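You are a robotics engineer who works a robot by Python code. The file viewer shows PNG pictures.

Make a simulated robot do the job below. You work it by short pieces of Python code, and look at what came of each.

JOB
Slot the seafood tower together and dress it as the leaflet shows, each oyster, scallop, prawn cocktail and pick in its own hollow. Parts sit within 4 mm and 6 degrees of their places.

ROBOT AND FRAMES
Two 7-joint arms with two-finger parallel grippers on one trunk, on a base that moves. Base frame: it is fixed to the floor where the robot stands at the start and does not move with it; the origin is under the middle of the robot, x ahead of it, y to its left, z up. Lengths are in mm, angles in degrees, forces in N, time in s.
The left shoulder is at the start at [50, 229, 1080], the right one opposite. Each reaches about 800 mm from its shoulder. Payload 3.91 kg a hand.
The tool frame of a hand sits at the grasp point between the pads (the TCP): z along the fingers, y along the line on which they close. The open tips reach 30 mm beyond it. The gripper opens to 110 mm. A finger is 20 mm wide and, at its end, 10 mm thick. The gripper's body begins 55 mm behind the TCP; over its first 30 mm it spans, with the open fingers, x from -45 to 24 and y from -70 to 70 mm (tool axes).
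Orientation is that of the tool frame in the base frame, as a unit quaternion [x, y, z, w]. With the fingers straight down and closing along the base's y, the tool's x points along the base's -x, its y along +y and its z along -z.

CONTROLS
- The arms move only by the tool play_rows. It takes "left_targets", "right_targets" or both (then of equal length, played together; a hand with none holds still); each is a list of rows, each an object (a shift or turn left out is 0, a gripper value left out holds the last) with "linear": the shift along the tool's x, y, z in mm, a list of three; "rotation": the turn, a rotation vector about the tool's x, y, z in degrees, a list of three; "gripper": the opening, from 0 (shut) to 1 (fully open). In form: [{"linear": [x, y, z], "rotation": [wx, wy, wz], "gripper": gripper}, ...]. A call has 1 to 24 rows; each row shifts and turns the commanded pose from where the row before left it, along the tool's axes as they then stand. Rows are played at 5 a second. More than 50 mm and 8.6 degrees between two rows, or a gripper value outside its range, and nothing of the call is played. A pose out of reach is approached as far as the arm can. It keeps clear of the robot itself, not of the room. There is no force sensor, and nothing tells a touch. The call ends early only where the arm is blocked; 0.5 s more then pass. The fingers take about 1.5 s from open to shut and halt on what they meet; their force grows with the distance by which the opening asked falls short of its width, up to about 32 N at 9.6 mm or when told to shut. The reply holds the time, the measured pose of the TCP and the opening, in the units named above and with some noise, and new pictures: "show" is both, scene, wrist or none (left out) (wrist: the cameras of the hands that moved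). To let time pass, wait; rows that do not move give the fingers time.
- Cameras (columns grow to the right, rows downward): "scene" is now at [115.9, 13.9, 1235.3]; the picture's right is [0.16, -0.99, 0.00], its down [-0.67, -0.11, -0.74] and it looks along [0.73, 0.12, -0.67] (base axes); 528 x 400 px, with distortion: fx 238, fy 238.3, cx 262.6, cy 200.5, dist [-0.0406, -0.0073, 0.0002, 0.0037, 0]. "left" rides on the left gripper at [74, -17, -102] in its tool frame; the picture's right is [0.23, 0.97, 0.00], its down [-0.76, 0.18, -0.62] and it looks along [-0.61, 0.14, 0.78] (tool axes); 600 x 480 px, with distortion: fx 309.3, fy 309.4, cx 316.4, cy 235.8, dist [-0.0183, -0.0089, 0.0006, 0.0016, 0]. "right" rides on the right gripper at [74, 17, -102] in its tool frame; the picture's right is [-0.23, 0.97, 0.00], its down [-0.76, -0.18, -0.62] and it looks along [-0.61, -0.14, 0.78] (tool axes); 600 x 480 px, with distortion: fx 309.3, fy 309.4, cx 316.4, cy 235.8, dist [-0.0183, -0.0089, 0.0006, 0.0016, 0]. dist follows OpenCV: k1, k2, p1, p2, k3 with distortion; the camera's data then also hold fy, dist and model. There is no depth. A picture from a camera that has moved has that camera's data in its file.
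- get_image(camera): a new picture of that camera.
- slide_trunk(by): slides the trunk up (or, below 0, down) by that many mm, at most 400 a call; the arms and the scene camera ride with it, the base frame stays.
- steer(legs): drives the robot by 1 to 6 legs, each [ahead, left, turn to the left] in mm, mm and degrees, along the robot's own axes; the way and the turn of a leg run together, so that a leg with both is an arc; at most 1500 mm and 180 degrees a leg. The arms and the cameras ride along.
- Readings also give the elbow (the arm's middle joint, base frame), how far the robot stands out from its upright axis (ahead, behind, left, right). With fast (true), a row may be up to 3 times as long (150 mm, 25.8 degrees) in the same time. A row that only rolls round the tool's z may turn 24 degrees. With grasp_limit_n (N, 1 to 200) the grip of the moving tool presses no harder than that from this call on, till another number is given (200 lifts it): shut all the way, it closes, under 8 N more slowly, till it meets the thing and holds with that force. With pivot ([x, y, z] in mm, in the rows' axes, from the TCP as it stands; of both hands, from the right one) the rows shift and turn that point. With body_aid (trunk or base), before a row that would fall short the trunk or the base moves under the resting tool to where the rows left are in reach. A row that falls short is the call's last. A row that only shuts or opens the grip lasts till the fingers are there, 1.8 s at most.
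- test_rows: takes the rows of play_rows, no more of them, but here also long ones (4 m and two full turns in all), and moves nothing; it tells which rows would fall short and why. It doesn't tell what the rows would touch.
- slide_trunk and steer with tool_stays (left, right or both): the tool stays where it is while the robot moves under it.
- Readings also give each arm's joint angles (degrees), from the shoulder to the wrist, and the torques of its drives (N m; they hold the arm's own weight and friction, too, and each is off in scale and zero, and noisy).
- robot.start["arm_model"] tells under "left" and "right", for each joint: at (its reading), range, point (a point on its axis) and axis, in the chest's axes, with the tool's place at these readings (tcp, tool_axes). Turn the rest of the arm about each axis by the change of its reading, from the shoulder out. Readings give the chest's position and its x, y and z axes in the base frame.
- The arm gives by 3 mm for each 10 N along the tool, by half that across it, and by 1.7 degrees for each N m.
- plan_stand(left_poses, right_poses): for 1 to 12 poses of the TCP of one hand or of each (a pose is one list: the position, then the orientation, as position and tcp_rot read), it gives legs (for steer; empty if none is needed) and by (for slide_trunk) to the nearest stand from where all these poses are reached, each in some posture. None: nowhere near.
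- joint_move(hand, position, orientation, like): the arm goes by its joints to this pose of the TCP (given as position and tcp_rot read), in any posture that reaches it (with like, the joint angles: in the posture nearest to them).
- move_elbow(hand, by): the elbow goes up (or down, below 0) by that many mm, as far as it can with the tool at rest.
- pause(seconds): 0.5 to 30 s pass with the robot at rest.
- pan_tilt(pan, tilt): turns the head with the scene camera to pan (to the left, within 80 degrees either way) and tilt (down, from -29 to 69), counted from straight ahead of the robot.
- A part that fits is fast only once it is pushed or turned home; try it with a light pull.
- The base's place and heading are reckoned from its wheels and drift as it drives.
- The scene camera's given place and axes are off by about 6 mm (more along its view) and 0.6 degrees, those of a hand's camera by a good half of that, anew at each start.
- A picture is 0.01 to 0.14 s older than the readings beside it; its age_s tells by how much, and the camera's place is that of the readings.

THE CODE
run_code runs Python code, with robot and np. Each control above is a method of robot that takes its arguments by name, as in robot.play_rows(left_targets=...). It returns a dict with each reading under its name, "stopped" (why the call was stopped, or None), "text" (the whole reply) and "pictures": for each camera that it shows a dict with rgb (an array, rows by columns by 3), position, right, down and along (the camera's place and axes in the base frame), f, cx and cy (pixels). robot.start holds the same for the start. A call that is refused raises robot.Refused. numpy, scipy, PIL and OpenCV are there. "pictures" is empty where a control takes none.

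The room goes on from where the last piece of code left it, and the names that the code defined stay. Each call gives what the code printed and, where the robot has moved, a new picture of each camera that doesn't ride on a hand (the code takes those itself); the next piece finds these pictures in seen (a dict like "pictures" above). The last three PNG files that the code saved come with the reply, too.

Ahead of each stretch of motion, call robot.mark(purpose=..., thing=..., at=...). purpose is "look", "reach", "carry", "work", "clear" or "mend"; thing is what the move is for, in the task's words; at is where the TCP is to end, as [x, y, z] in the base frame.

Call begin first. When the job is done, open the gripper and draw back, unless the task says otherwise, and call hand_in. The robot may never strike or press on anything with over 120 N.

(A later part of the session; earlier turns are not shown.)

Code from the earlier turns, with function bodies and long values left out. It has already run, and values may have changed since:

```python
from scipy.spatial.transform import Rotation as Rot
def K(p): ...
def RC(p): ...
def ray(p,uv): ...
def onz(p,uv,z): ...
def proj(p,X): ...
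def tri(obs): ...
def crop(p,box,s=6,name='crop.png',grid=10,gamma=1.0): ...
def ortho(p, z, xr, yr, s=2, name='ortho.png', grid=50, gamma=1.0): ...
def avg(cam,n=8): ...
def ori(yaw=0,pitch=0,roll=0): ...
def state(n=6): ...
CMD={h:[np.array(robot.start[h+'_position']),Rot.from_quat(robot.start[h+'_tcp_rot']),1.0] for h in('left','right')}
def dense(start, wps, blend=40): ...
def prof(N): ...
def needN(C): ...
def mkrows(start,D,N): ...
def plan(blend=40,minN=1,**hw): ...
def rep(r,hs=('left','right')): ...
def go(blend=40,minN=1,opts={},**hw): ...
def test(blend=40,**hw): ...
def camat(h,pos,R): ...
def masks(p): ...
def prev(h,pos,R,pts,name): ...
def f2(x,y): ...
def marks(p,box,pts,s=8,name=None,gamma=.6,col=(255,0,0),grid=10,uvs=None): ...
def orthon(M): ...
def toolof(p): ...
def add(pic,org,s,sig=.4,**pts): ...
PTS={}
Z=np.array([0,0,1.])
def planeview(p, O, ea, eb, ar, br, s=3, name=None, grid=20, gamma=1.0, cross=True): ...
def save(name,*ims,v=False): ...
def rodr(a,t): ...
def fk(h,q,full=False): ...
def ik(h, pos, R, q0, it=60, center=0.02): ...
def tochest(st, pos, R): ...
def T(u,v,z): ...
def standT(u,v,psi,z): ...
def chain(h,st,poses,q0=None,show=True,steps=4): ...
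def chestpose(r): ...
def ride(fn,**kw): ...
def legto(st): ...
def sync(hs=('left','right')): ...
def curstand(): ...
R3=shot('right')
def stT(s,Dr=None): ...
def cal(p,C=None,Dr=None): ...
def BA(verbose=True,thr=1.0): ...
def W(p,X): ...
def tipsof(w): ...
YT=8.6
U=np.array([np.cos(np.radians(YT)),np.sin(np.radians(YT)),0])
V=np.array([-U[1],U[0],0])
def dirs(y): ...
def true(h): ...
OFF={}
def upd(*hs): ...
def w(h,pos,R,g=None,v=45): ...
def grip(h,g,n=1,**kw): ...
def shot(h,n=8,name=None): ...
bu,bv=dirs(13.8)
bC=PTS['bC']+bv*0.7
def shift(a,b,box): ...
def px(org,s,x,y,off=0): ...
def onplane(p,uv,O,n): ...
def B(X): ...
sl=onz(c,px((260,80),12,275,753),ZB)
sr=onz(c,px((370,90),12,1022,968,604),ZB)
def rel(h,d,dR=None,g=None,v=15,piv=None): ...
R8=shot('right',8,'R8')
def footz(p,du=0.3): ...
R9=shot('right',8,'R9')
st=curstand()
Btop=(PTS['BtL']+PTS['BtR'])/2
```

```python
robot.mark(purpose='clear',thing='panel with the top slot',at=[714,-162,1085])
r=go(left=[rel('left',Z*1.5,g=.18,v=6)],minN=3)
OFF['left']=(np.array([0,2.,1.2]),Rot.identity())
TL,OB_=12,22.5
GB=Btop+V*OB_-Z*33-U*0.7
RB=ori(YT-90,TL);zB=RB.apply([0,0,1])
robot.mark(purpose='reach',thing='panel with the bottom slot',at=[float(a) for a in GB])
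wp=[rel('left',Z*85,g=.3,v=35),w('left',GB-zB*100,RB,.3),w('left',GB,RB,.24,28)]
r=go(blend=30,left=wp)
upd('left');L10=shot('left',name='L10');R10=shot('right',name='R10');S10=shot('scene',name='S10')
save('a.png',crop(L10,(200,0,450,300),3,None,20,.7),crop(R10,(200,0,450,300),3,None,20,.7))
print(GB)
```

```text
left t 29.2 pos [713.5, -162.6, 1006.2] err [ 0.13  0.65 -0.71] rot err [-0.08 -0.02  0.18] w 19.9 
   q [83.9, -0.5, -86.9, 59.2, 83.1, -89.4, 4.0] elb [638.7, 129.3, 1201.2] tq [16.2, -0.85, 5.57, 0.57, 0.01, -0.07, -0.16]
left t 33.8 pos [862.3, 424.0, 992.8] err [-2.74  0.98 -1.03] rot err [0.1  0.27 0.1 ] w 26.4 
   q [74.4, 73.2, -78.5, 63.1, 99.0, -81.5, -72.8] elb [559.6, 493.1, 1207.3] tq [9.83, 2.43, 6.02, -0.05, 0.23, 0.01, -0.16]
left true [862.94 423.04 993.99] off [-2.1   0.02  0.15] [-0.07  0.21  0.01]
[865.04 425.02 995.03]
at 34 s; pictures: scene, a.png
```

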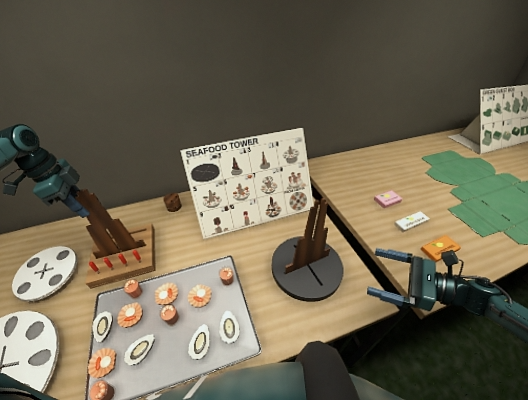

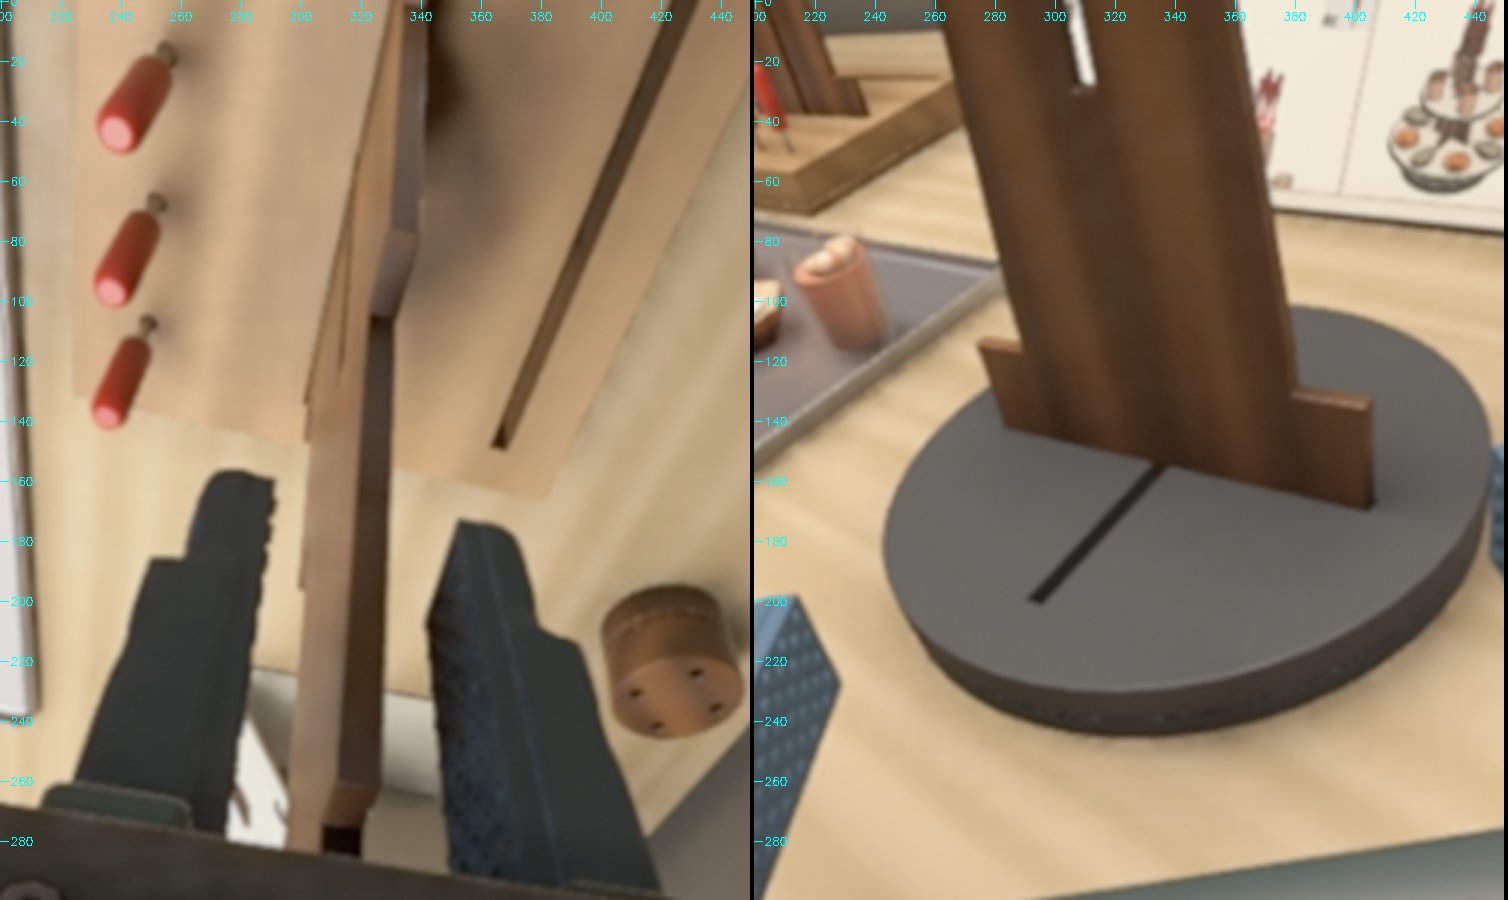

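```python
r=go(left=[rel('left',V*1.3,g=.1)],minN=2)
r=grip('left',0)
L11=shot('left',name='L11');tB,RBt=toolof(L11);tB=(tB+np.array(r['left_position'])+[.8,.8,.8])/2
offB=(tB-Btop)@V;hB=tB[2]-757;print('offset',offB,'TCP over the foot',hB)
assert 3<r['left_gripper_width']<9
c=cal('S10');X=onz(c,(0,0),0)
OFF['left']=(tB-CMD['left'][0],Rot.identity())
RB2=ori(13.8,TL)
tgt=np.array([bC[0],bC[1],0])-bu*offB+Z*(1029.5+14+hB)
robot.mark(purpose='carry',thing='panel with the bottom slot',at=[float(a) for a in tgt])
wp=[w('left',tB+Z*105,RB,0,28),w('left',T(800,120,1230),ori(-40,TL),0),w('left',tgt+bv*110+Z*12,ori(8,TL),0)]
OFF['left']=(np.array([1,1.7,-1.2]),Rot.identity())
wp.append(w('left',tgt,RB2,0,35))
OFF['right']=(np.array([1.7,-2.4,-1]),Rot.identity())
RV2=(T(546,-384,1075),ori(52,79,180))
wr=[w('right',*RV2,1)]
t=test(left=wp,right=wr)
if 'every row' in t['text']:
    r=go(left=wp,right=wr)
    upd();L12=shot('left',16,'L12');R12=shot('right',16,'R12');S12=shot('scene',name='S12')
    save('a.png',crop(L12,(250,0,400,300),4,None,20,.7),crop(L11,(250,0,400,300),4,None,20,.7))
    crop(R12,(200,0,460,300),4,'b.png',20,.7)
```

```text
left t 34.8 pos [862.4, 425.8, 993.5] err [-2.44  1.5  -0.33] rot err [0.1  0.27 0.1 ] w 10.7 
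   q [74.4, 73.2, -78.3, 62.8, 99.0, -81.7, -73.1] elb [558.3, 495.1, 1211.9] tq [10.71, 2.8, 6.21, -0.15, 0.16, -0.07, -0.15]
left t 35.4 pos [863.6, 425.7, 995.2] err [-1.24  1.4   1.37] rot err [-0.03  0.82 -0.04] w 5.8 
   q [74.5, 73.0, -78.4, 62.3, 99.2, -82.3, -73.3] elb [561.8, 492.9, 1205.3] tq [11.24, 2.28, 6.3, -0.33, -0.06, 0.5, -0.21]
offset 23.50122833859161 TCP over the foot 238.42375962610743
21 every row is in reach
left t 40.1 pos [690.2, -169.4, 1280.0] err [ 0.05 -1.33 -3.12] rot err [ 0.37  0.26 -0.02] w 5.8 
   q [120.1, -9.6, -92.4, 46.4, 104.7, -105.4, 89.7] elb [581.2, 98.2, 1379.2] tq [14.8, 3.27, 4.48, -2.44, -0.22, -0.09, -0.1]
right t 40.1 pos [597.8, -294.4, 1076.5] err [2.22 1.24 0.5 ] rot err [-0.02 -0.08 -0.06] w 109.8 
   q [45.5, 71.0, -58.2, 104.0, -24.0, 41.9, -88.7] elb [184.4, -470.6, 1154.7] tq [8.01, 7.05, 8.38, 2.35, 0.73, 0.11, 0.08]
left true [ 691.03 -169.05 1280.53] off [ 0.88 -0.98 -2.6 ] [ 0.48  0.06 -0.2 ]
right true [ 597.3  -295.82 1074.42] off [ 1.72 -0.18 -1.58] [-0.12  0.03  0.08]
at 40 s; pictures: scene, a.png, b.png
```

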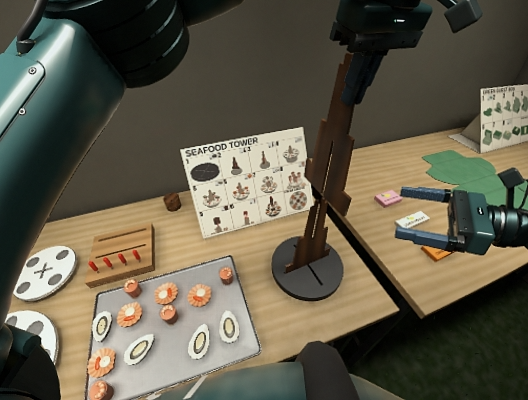

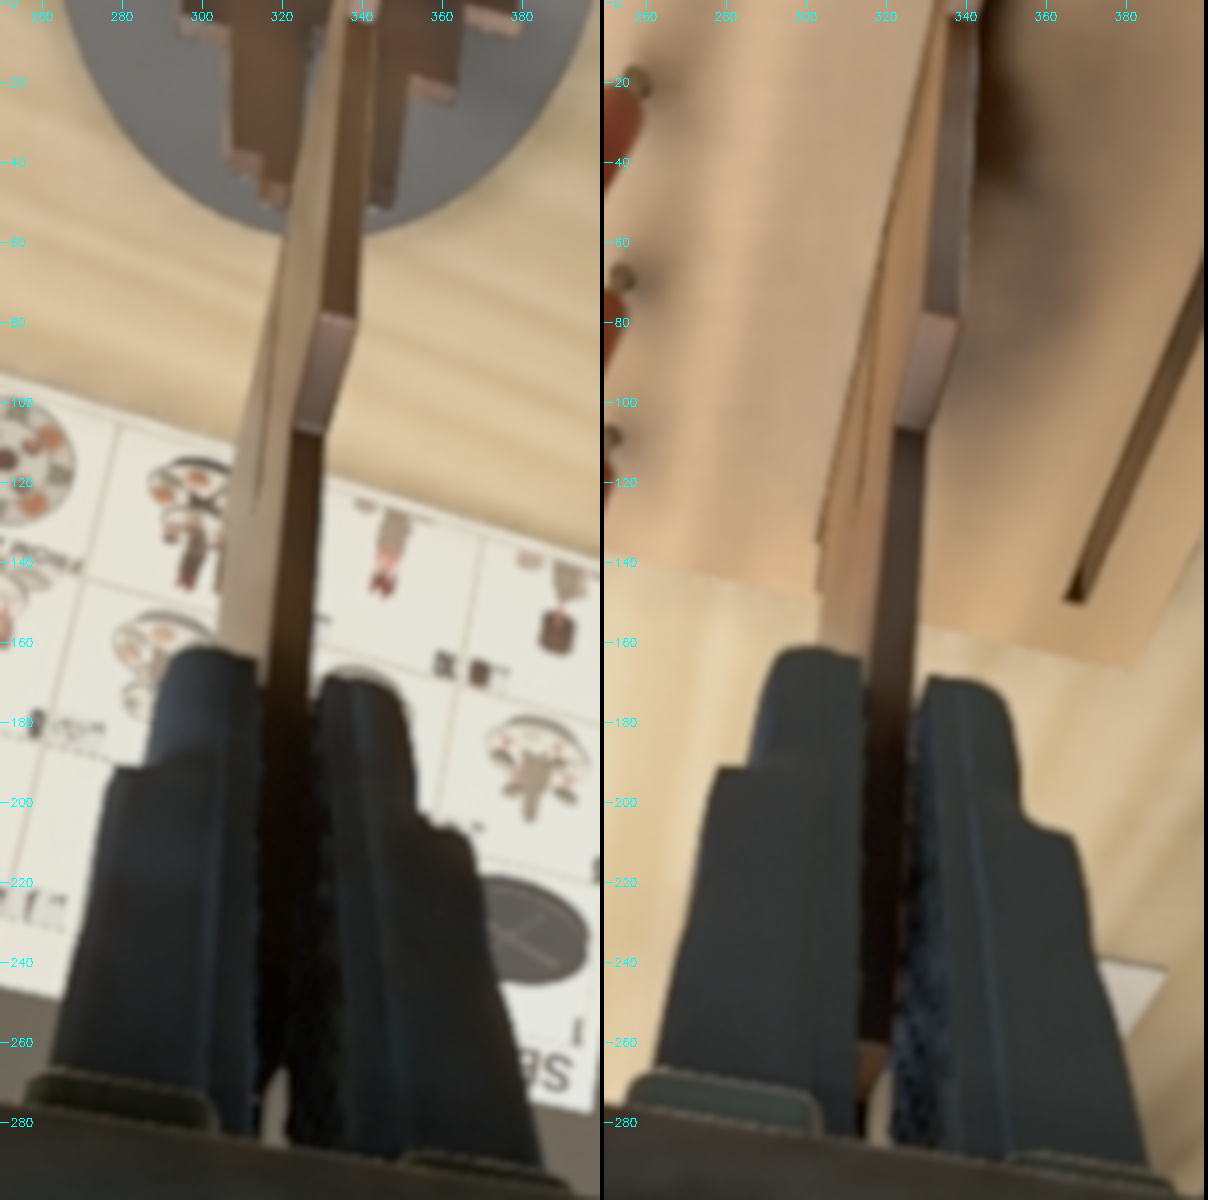

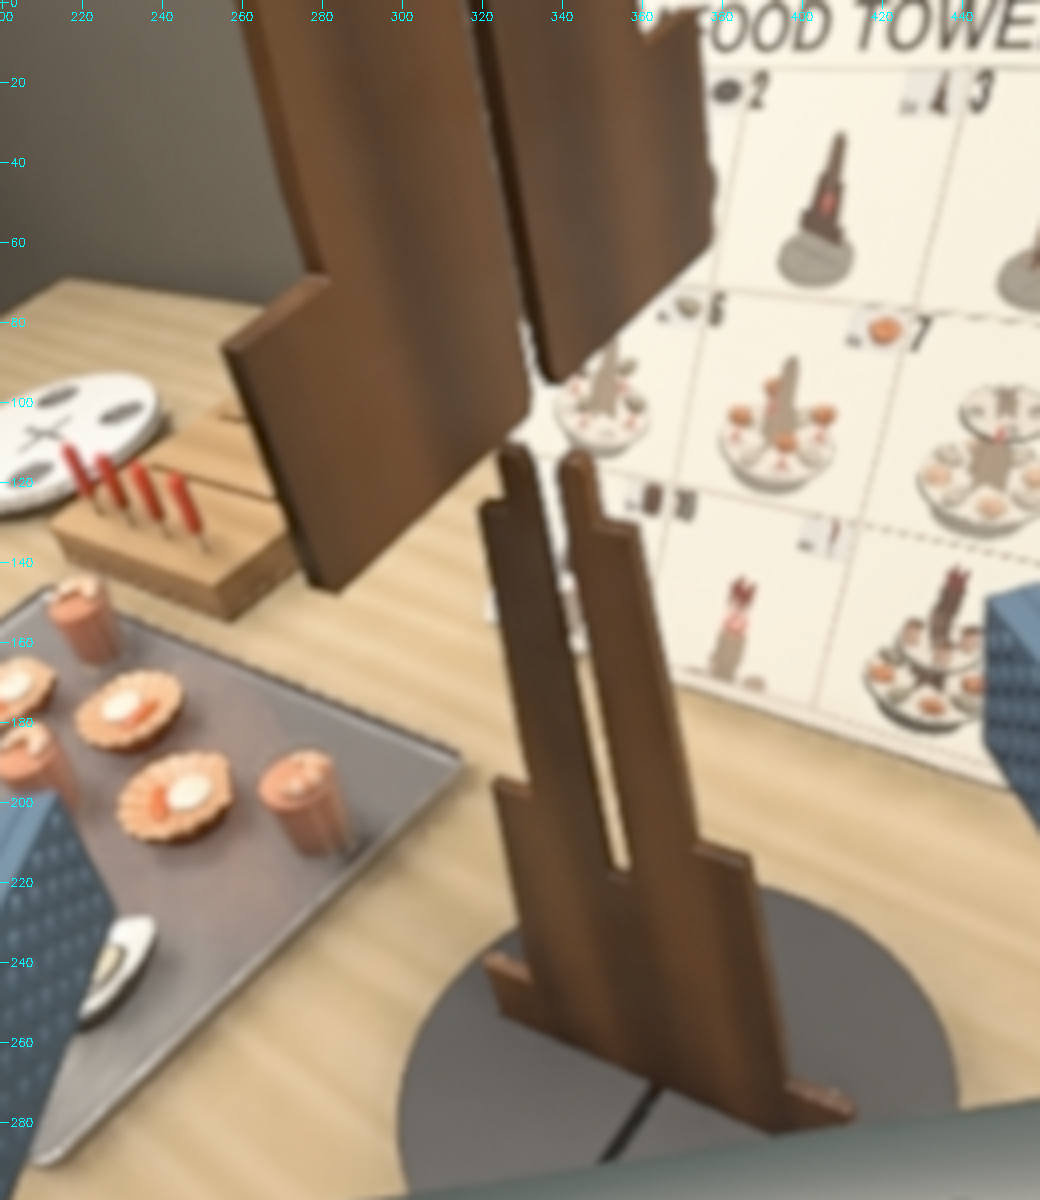

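```python
cL=cal('L12');cR=cal('R12');cS=cal('S12')
O=np.array([bC[0],bC[1],0.])
for n,l,r_ in(('prong right',(272,194),(578,455)),('prong left',(379,206),(514,450)),('sh2 right end',(225,156),(638,530)),('sh1 left end',(459,96),(494,783))):
    X,e=tri([(cL,px((250,0),4,*l)),(cR,px((200,0),4,*r_))]);print(n,B(X),e)
save('a.png',planeview(cL,O+Z*1029,-bv,bu,(-40,40),(-40,60),7,None,5,.7),planeview(cL,O+Z*1042,-bv,bu,(-40,40),(-40,60),7,None,5,.7))
save('b.png',planeview(cR,O-bv*3,bu,Z,(-90,90),(1020,1110),6,None,5,.7),planeview(cR,O-bu*3,-bv,Z,(-90,90),(980,1050),6,None,5,.7),v=True)
```

```text
prong right [   1.34   -8.2  1028.24] [array([-0.5,  0.3]), array([-0.6,  0.3])]
prong left [   2.45   15.83 1023.85] [array([-4. ,  2.8]), array([-4.6,  2.1])]
sh2 right end [   1.12  -21.32 1011.59] [array([-0.6,  0.4]), array([-0.7,  0.3])]
sh1 left end [  1.22  46.58 908.3 ] [array([-0.8,  0.7]), array([-0.9,  0.4])]
at 40 s; pictures: a.png, b.png
```

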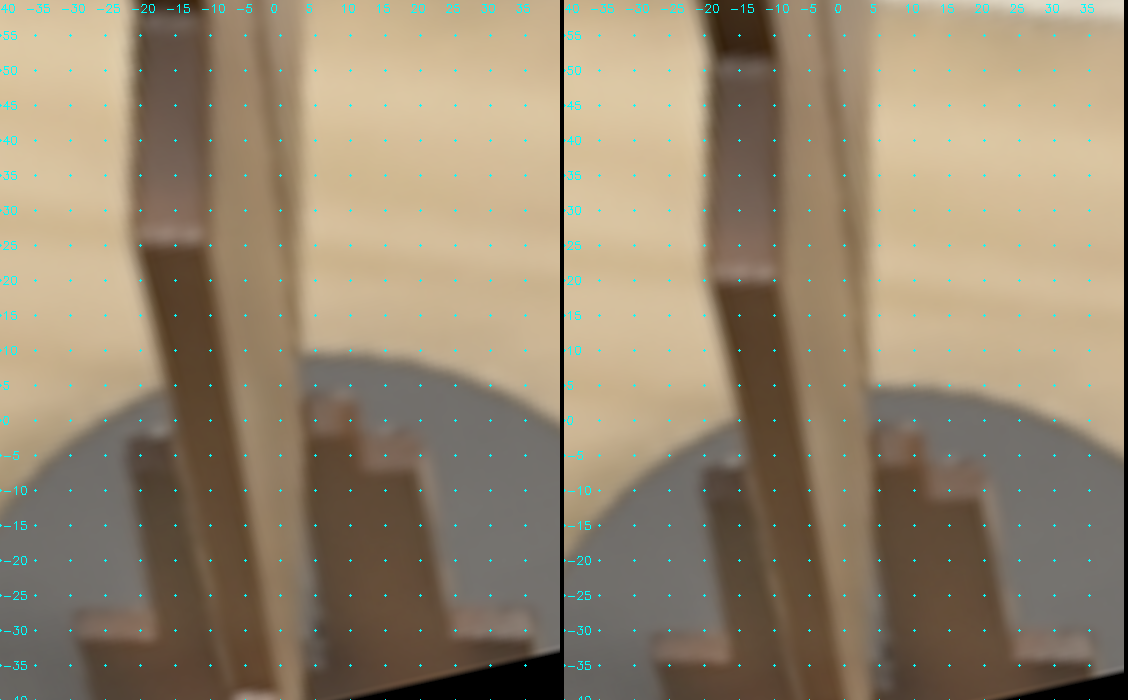

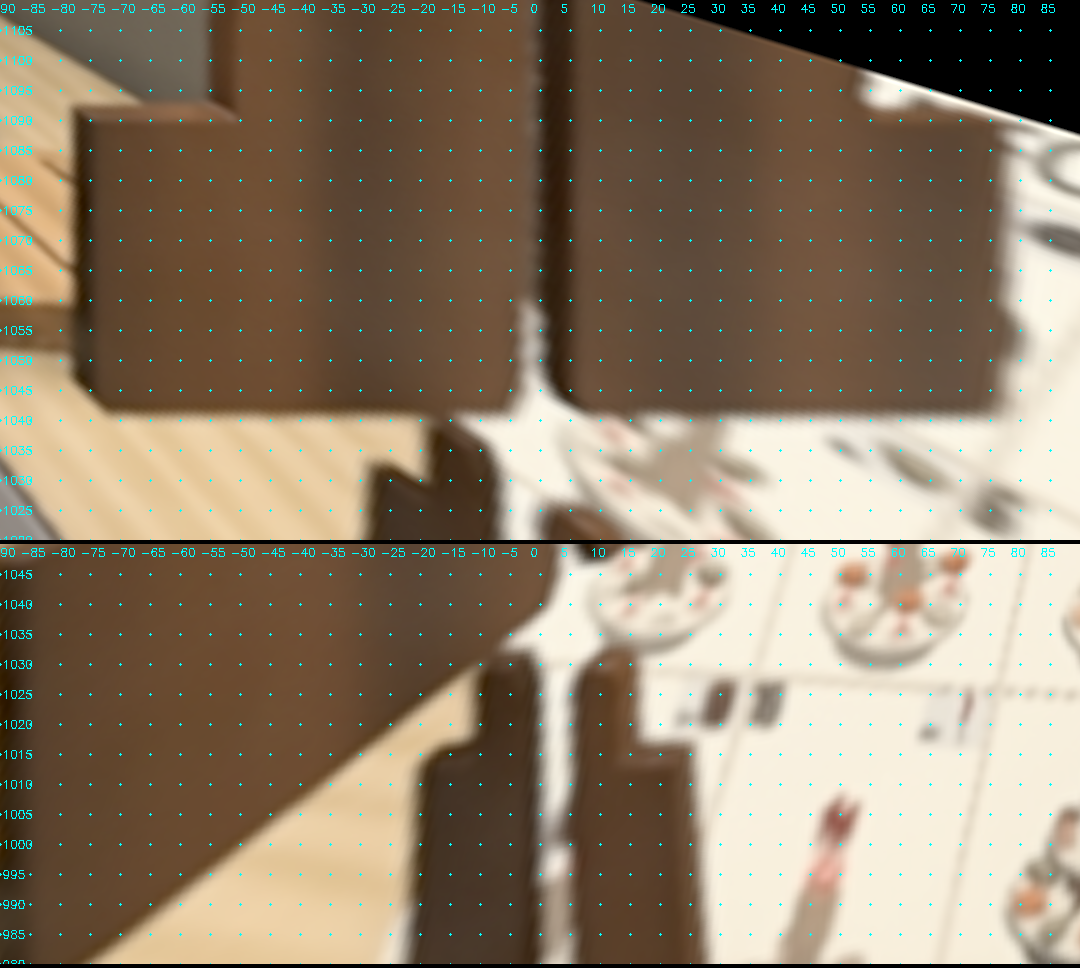

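```python
r=go(blend=3,left=[rel('left',bu*1.6+bv*1.9-Z*8,v=8),rel('left',bu*1.6+bv*1.9-Z*40,v=12)])
R13=shot('right',8,'R13');L13=shot('left',8,'L13')
save('a.png',crop(R13,(240,40,420,260),4,None,20,.7),planeview(cal('L13'),O+Z*1029,-bv,bu,(-40,40),(-40,60),7,None,5,.7))
```

```text
left t 41.4 pos [691.6, -166.0, 1241.4] err [ 0.35 -0.16 -1.72] rot err [ 0.37  0.26 -0.02] w 5.8 
   q [117.0, -6.1, -94.3, 55.0, 104.2, -101.0, 94.1] elb [598.0, 113.2, 1365.0] tq [15.3, 2.7, 4.92, -2.45, -0.3, -0.02, -0.12]
at 41 s; pictures: scene, a.png
```

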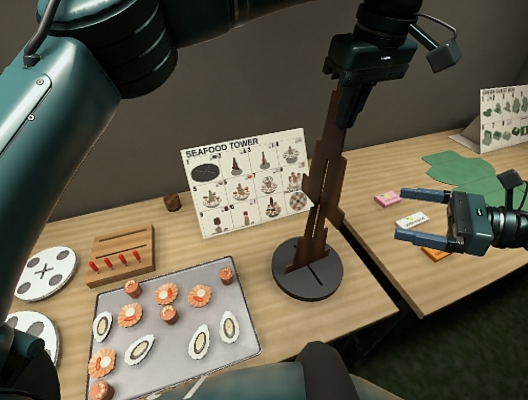

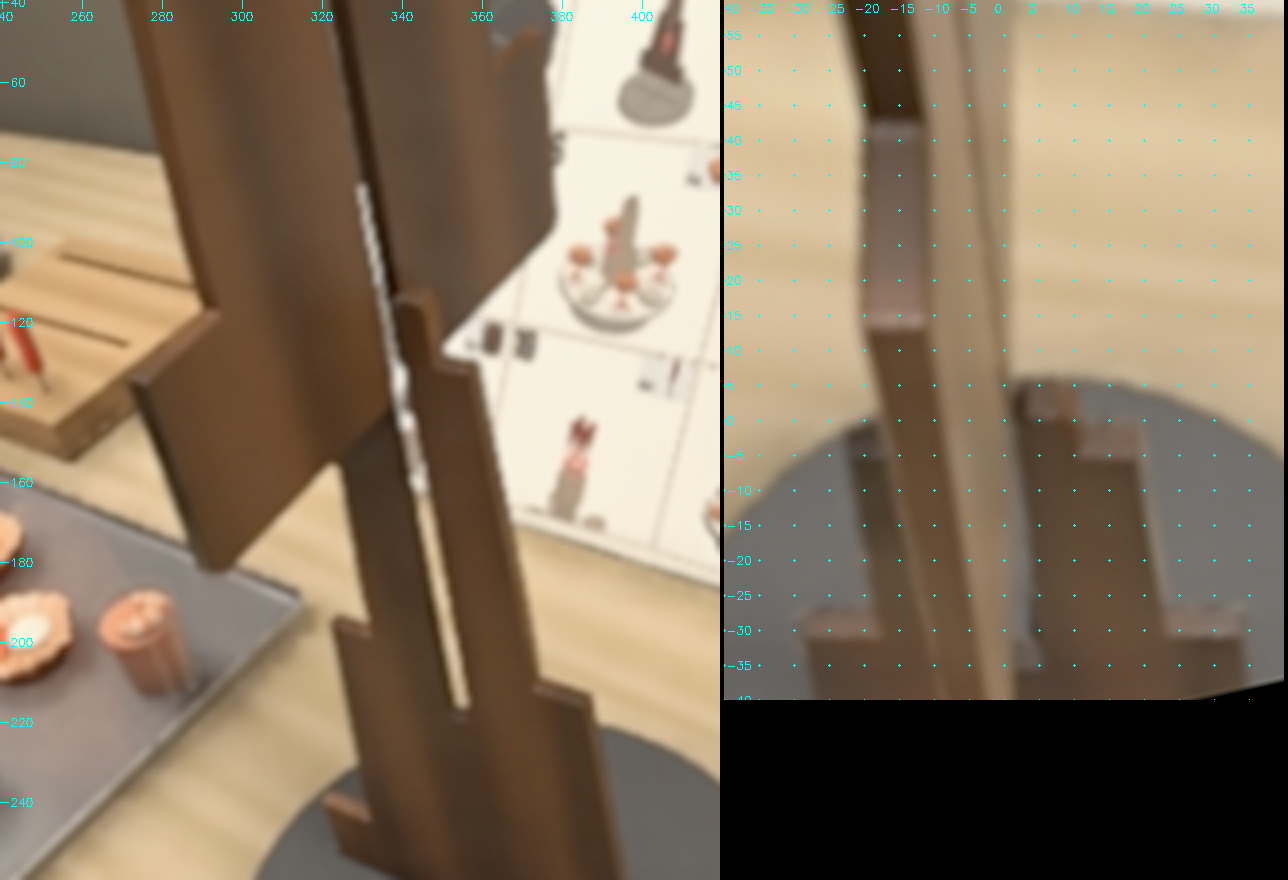

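```python
r=go(left=[rel('left',-Z*97,v=22)])
R14=shot('right',8,'R14');L14=shot('left',8,'L14')
save('a.png',crop(R14,(260,60,420,300),4,None,20,.7),planeview(cal('L14'),O+Z*1029,-bv,bu,(-40,40),(-40,60),7,None,5,.7))
save('b.png',planeview(cal('R14'),O-bv*2,bu,Z,(-90,90),(870,1050),5,None,10,.7),planeview(cal('L14'),O+Z*905,-bv,bu,(-40,40),(-40,100),6,None,5,.7))
```

```text
left t 43.0 pos [689.6, -166.9, 1144.4] err [-1.65 -1.06 -1.72] rot err [ 0.37  0.26 -0.02] w 5.8 
   q [109.2, -3.0, -99.0, 66.2, 100.0, -91.7, 101.3] elb [623.2, 124.9, 1330.4] tq [15.82, 1.88, 5.67, -2.08, -0.3, -0.05, -0.12]
at 43 s; pictures: scene, a.png, b.png
```

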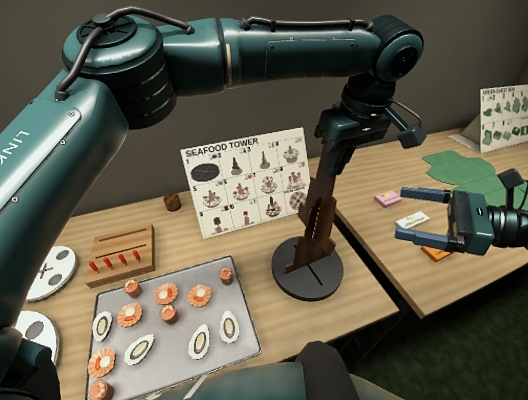

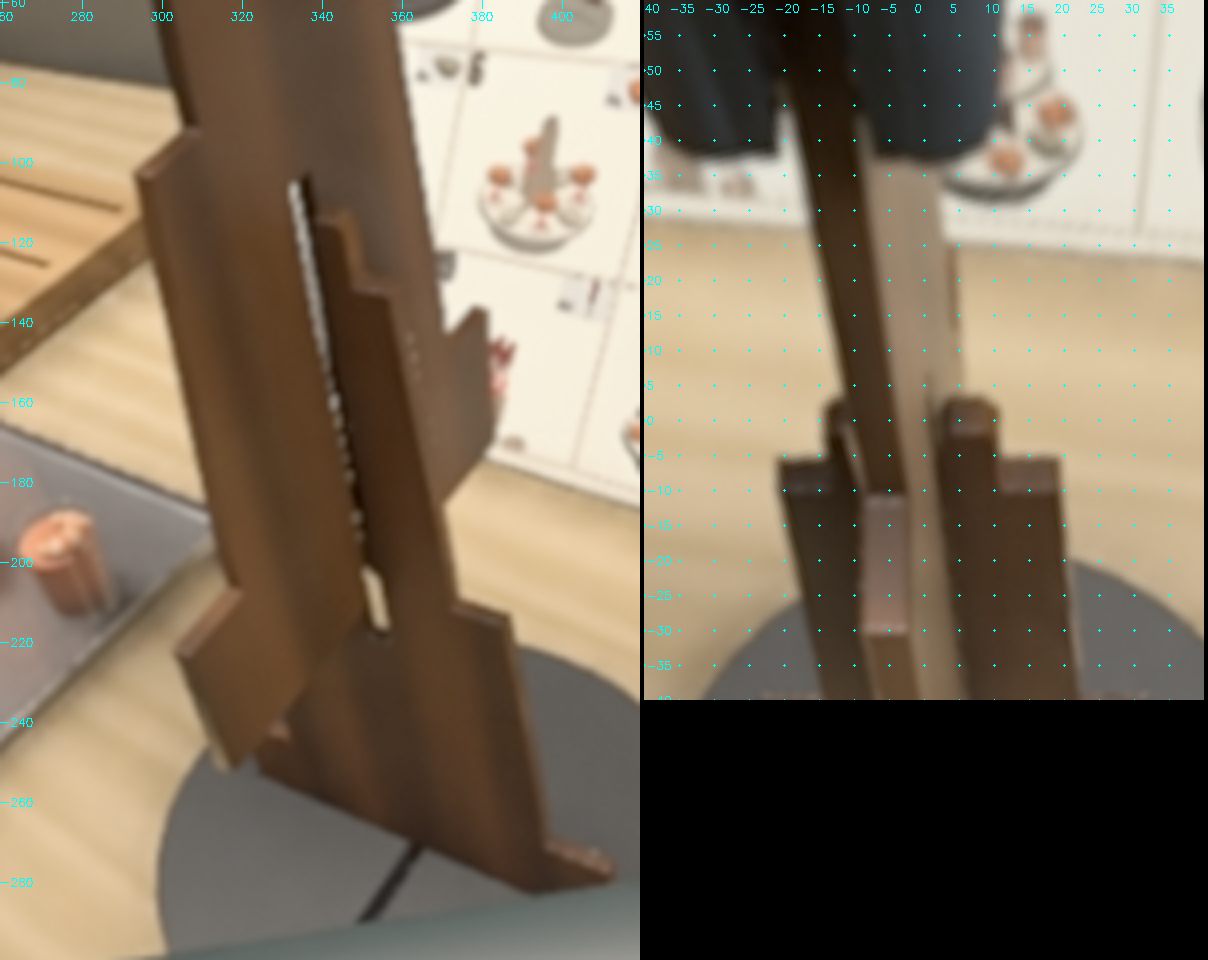

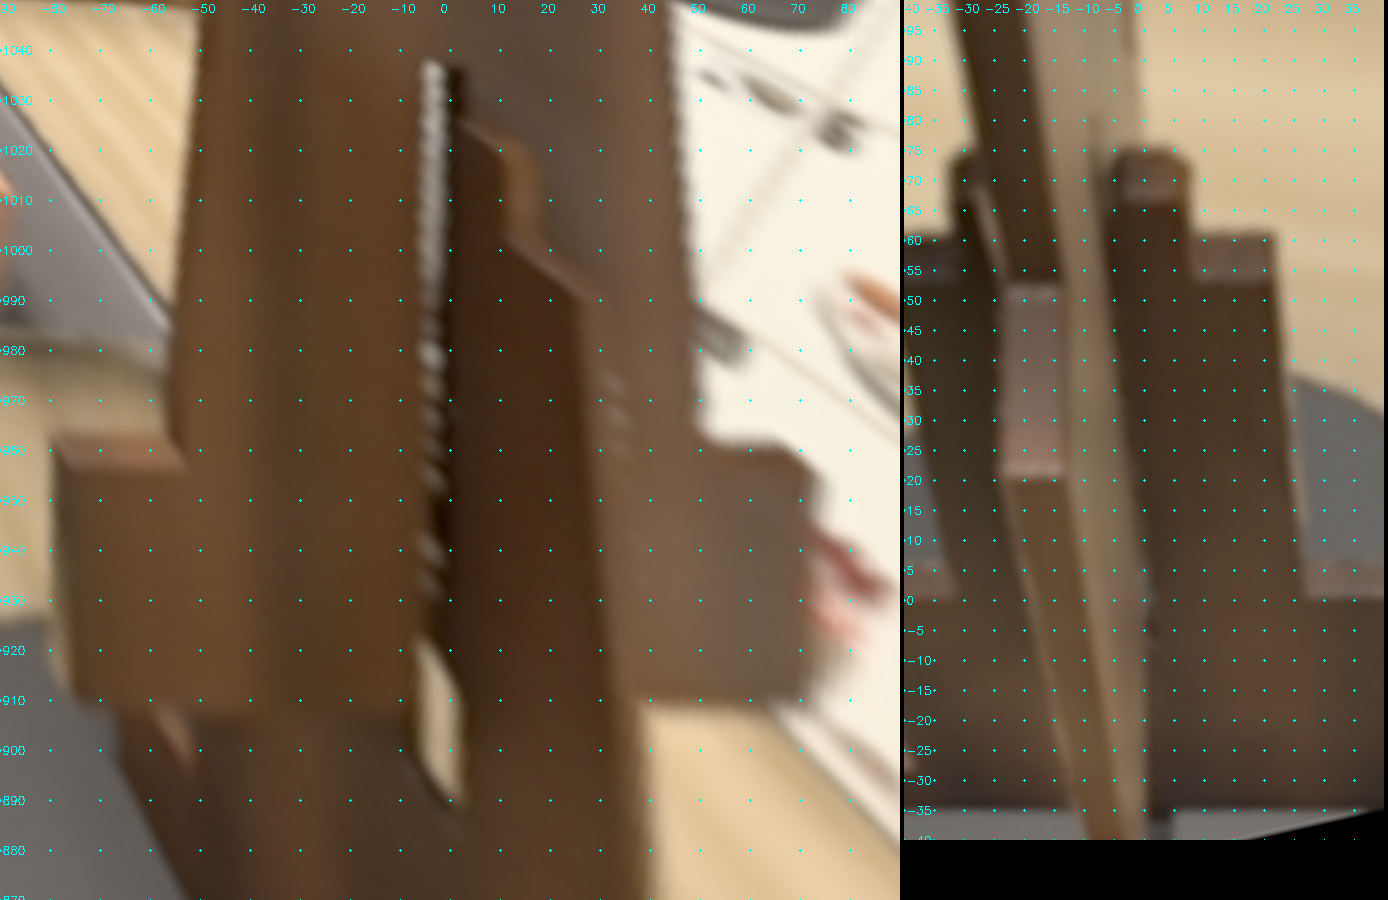

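```python
r=go(blend=3,left=[rel('left',bu*2.0+bv*.3-Z*6,v=8),rel('left',bu*2.0+bv*.3-Z*34,v=9)])
R15=shot('right',8,'R15');L15=shot('left',8,'L15')
save('b.png',planeview(cal('R15'),O-bv*2,bu,Z,(-90,90),(850,1050),5,None,10,.7),planeview(cal('L15'),O+Z*772.3,-bv,bu,(-40,40),(-80,60),6,None,5,.7))
```

```text
left t 44.3 pos [692.6, -165.0, 1111.6] err [-0.52  0.07 -0.52] rot err [ 0.27  0.24 -0.14] w 5.8 
   q [106.9, -2.3, -101.9, 68.2, 98.8, -87.9, 102.5] elb [625.7, 121.7, 1314.1] tq [16.79, 0.92, 6.08, -2.16, -0.24, -0.28, -0.17]
at 44 s; pictures: scene, b.png
```

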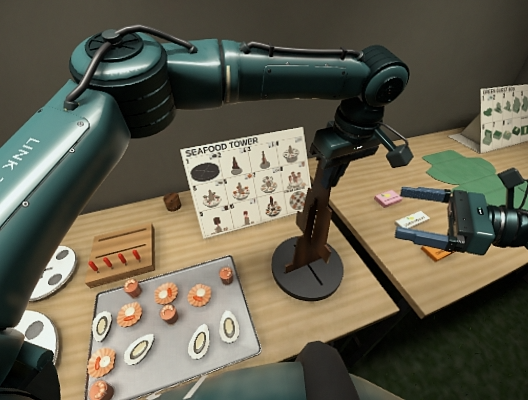

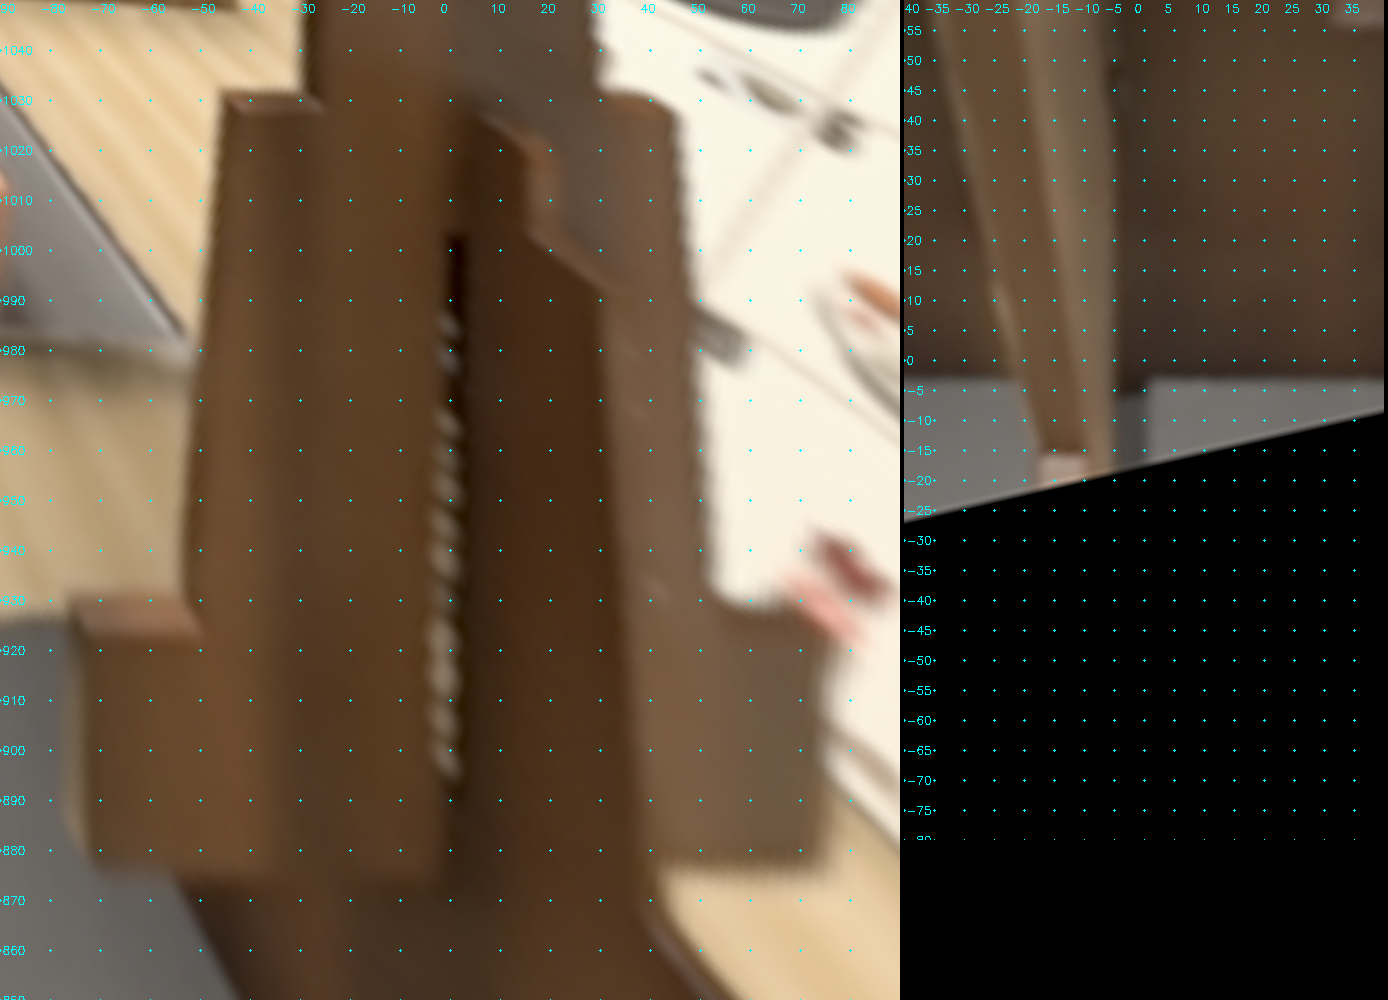

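```python
OFF['right']=(np.array([1.7,-1,-1]),Rot.identity())
r=go(left=[rel('left',-Z*97.5,v=16)],right=[w('right',T(546,-384,950),ori(52,68,180),1)])
R16=shot('right',16,'R16');L16=shot('left',16,'L16')
save('b.png',crop(R16,(260,110,420,260),6,None,10,.7),planeview(cal('L16'),O+Z*772.3,-bv,bu,(-30,30),(-50,90),6,None,5,.7))
```

```text
left t 46.4 pos [692.3, -163.3, 1014.9] err [-0.82  1.77  0.28] rot err [ 0.03  0.44 -0.28] w 5.8 
   q [98.2, -2.6, -107.6, 69.9, 92.7, -79.4, 106.0] elb [635.9, 117.0, 1262.5] tq [16.03, 0.63, 5.56, -1.87, -0.41, -0.43, -0.2]
right t 46.4 pos [595.6, -296.9, 952.0] err [0.02 0.14 1.  ] rot err [ 0.06 -0.23 -0.39] w 109.8 
   q [42.2, 64.9, -66.6, 95.6, -33.7, 39.3, -93.0] elb [205.9, -467.8, 1124.2] tq [8.3, 6.49, 7.96, 2.83, 0.57, 0.16, 0.08]
at 46 s; pictures: scene, b.png
```

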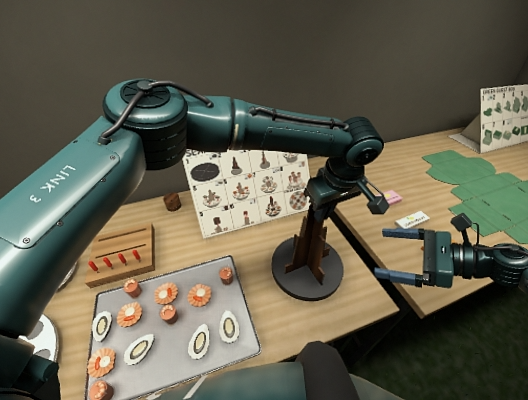

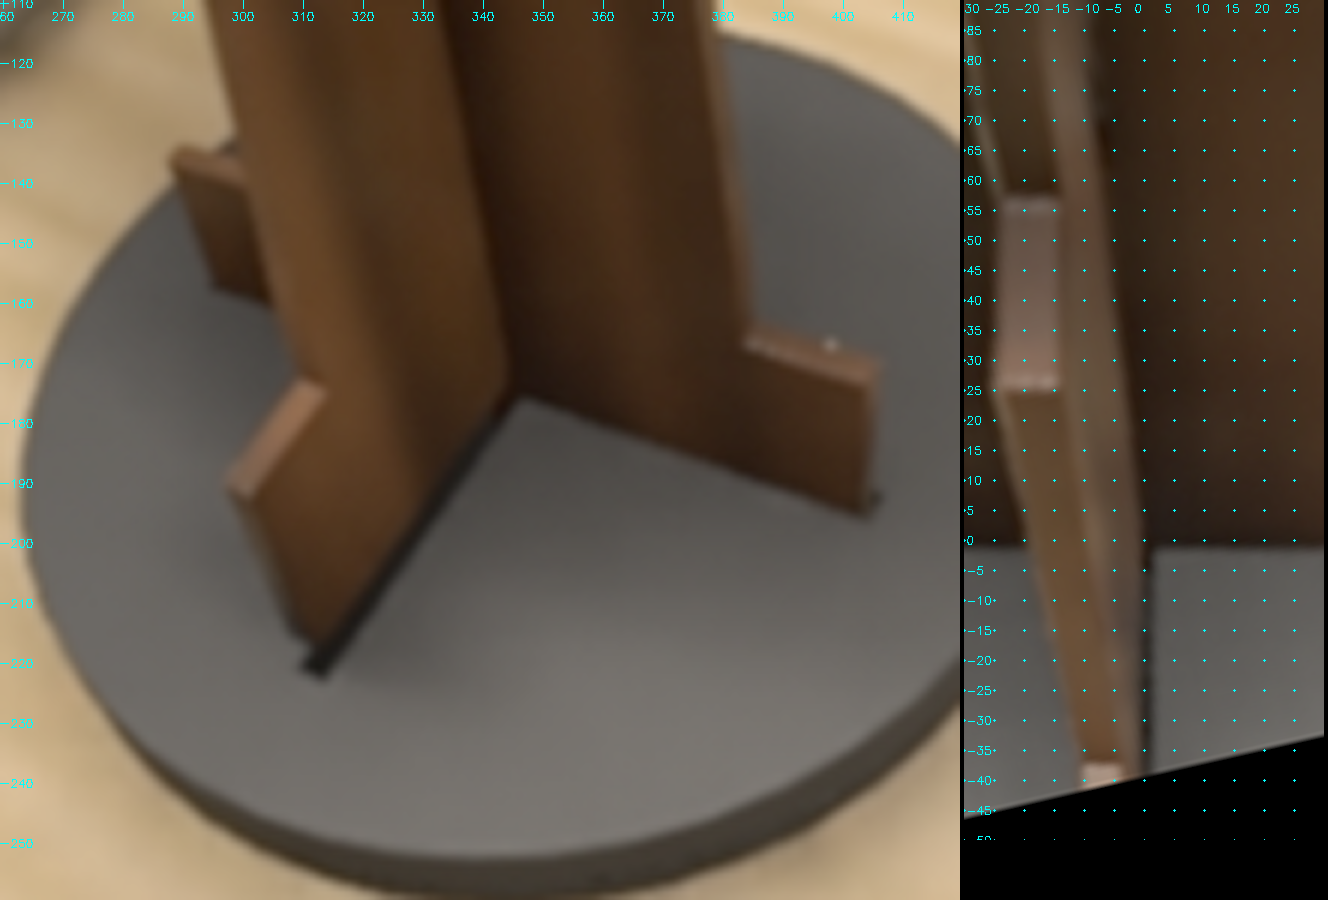

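```python
r=go(blend=1,left=[rel('left',-bv*1.4+bu*.3-Z*2,v=4),rel('left',-bv*1.4+bu*.3-Z*10,v=5)])
R17=shot('right',16,'R17');L17=shot('left',16,'L17')
save('b.png',crop(R17,(260,110,420,260),6,None,10,.7),planeview(cal('L17'),O+Z*772.3,-bv,bu,(-30,30),(-50,90),6,None,5,.7))
```

```text
left t 47.6 pos [692.9, -166.3, 1006.1] err [-0.84  0.06  1.48] rot err [ 0.4   0.02 -0.01] w 5.8 
   q [97.2, -3.4, -108.0, 69.1, 91.8, -79.0, 106.3] elb [636.8, 117.7, 1262.6] tq [15.61, 0.96, 4.36, -1.99, -0.76, 0.15, -0.14]
at 48 s; pictures: scene, b.png
```

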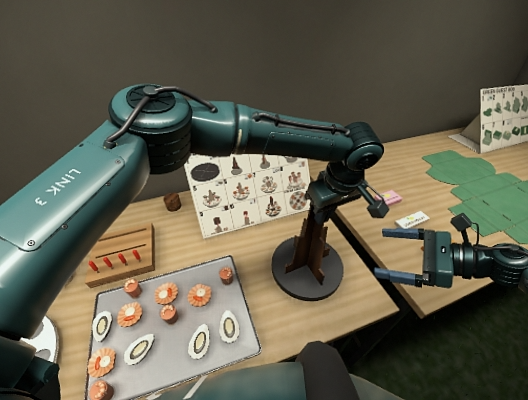

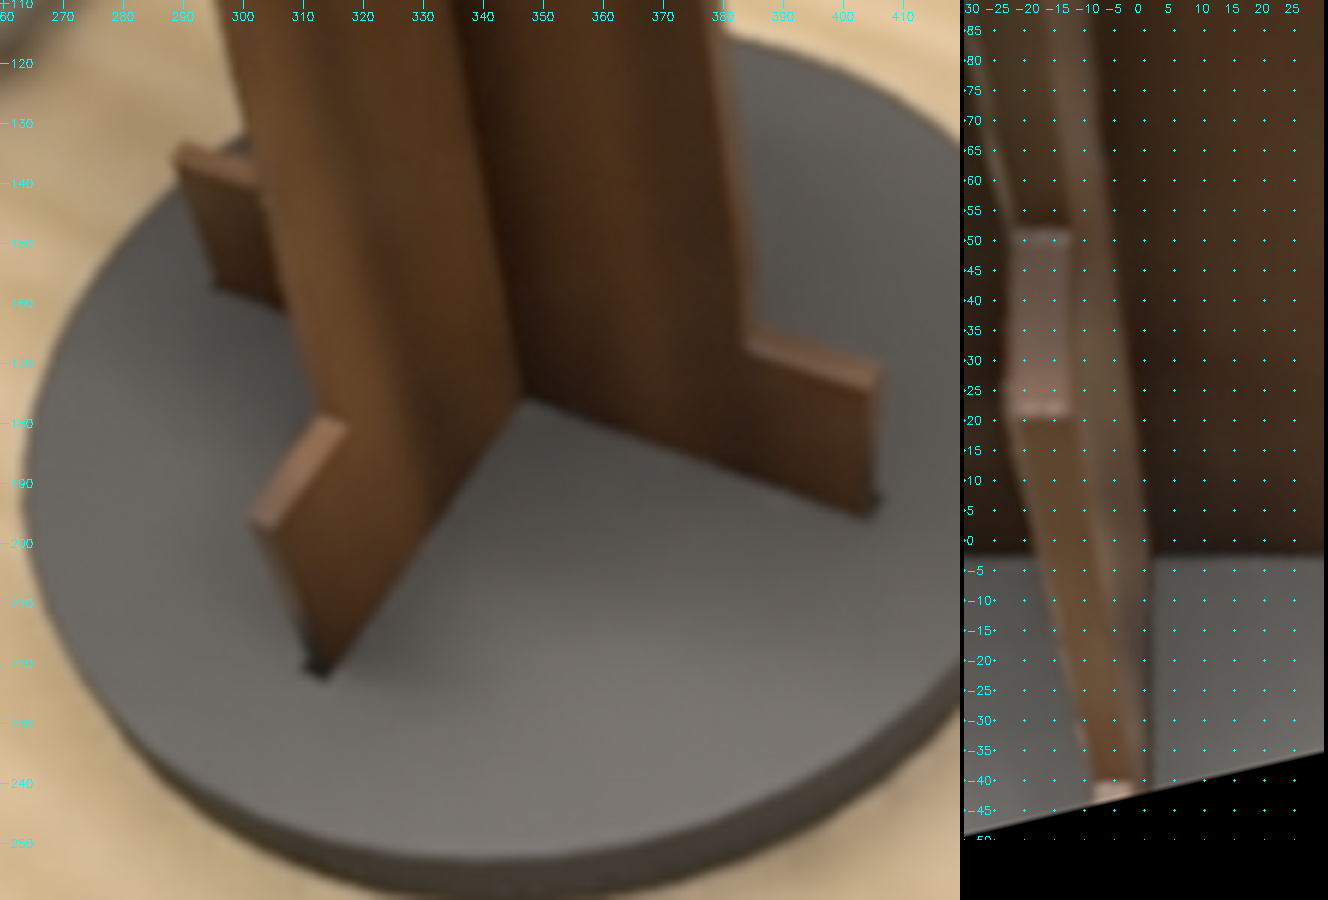

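```python
def shoulders(n,qB):
    c=cal(n)
    print('B foot',B(onplane(c,px((260,110),6,*qB),O-bv*2.2,bv)),'A foot',B(onplane(c,px((260,110),6,868,391),O-bu*2.6,bu)))
shoulders('R16',(254,497));shoulders('R17',(277,529))
r=go(left=[rel('left',-bu*.3-Z*11.5,v=5)])
R18=shot('right',16,'R18');L18=shot('left',16,'L18')
save('b.png',crop(R18,(260,110,420,260),6,None,10,.7),crop(L18,(260,130,400,300),5,None,10,.6))
```

```text
B foot [-73.7   -2.2  828.26] A foot [ -2.6  -74.43 809.11]
B foot [-72.47  -2.2  817.96] A foot [ -2.6  -73.9  809.09]
left t 48.6 pos [692.2, -165.0, 996.2] err [-1.25  1.43  3.08] rot err [ 0.17 -0.12  0.08] w 5.8 
   q [96.1, -3.3, -108.6, 69.2, 90.8, -78.0, 106.8] elb [636.4, 115.6, 1254.5] tq [13.16, 1.05, 3.76, -1.84, -0.42, -0.01, -0.22]
at 49 s; pictures: scene, b.png
```

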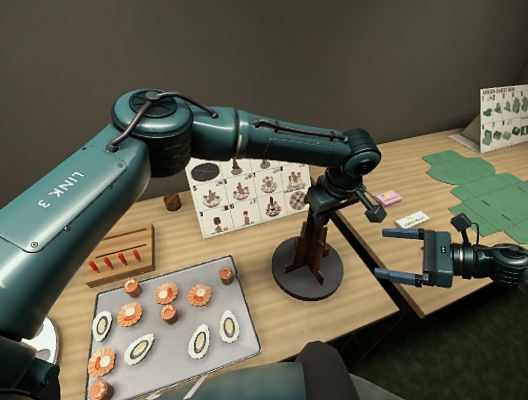

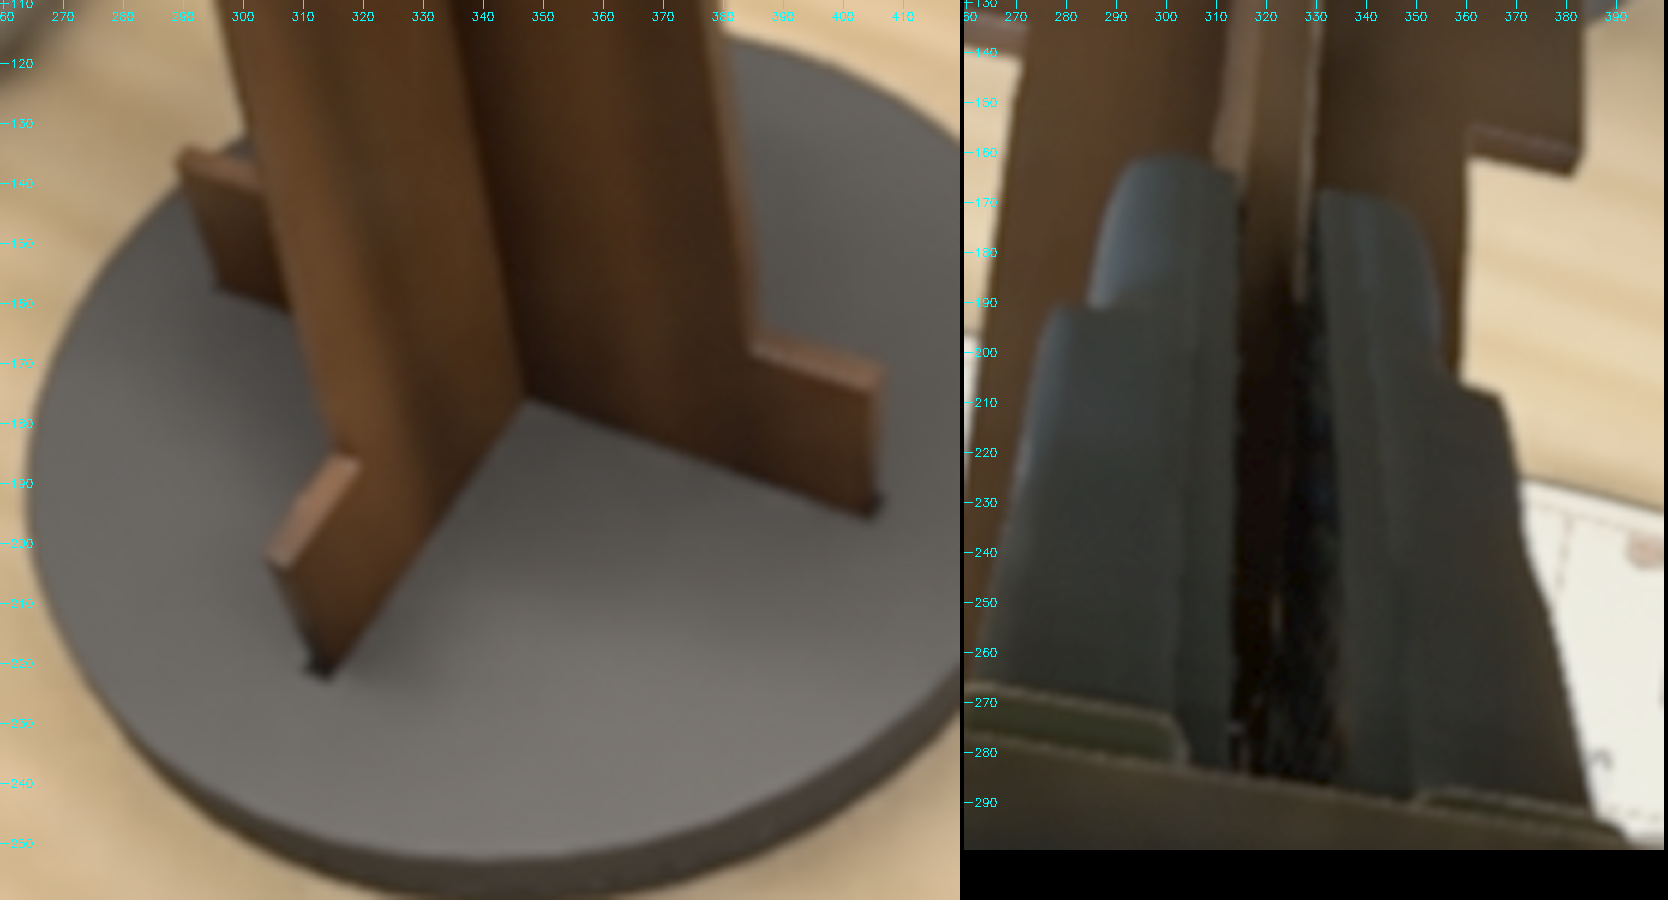

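```python
print('B foot',B(onplane(cal('R18'),px((260,110),6,290,568),O-bv*2.2,bv)))
t3,R3_=toolof(R3);M3=R3_.as_matrix()
a=planeview(cal('S3'),t3+M3[:,0]*22,M3[:,1],M3[:,2],(-100,100),(-220,40),3.5,None,20,.7)
b=planeview(cal('S3'),t3+M3[:,0]*10,M3[:,1],M3[:,2],(-100,100),(-220,40),3.5,None,20,.7)
save('a.png',a,b)
# finger profile from the left camera, on the plane x=+10
t_,R_=toolof(L12);M_=R_.as_matrix()
a=planeview(cal('L12'),t_+M_[:,0]*10,M_[:,1],M_[:,2],(-70,70),(-70,40),6,None,10,.5)
b=planeview(cal('L12'),t_+M_[:,0]*23,M_[:,1],M_[:,2],(-70,70),(-100,-40),6,None,10,.5)
save('b.png',a,b,v=True)
save('c.png',crop(R3,(0,20,200,140),6,None,10,.8))
```

```text
B foot [-72.37  -2.2  805.26]
at 49 s; pictures: a.png, b.png, c.png
```

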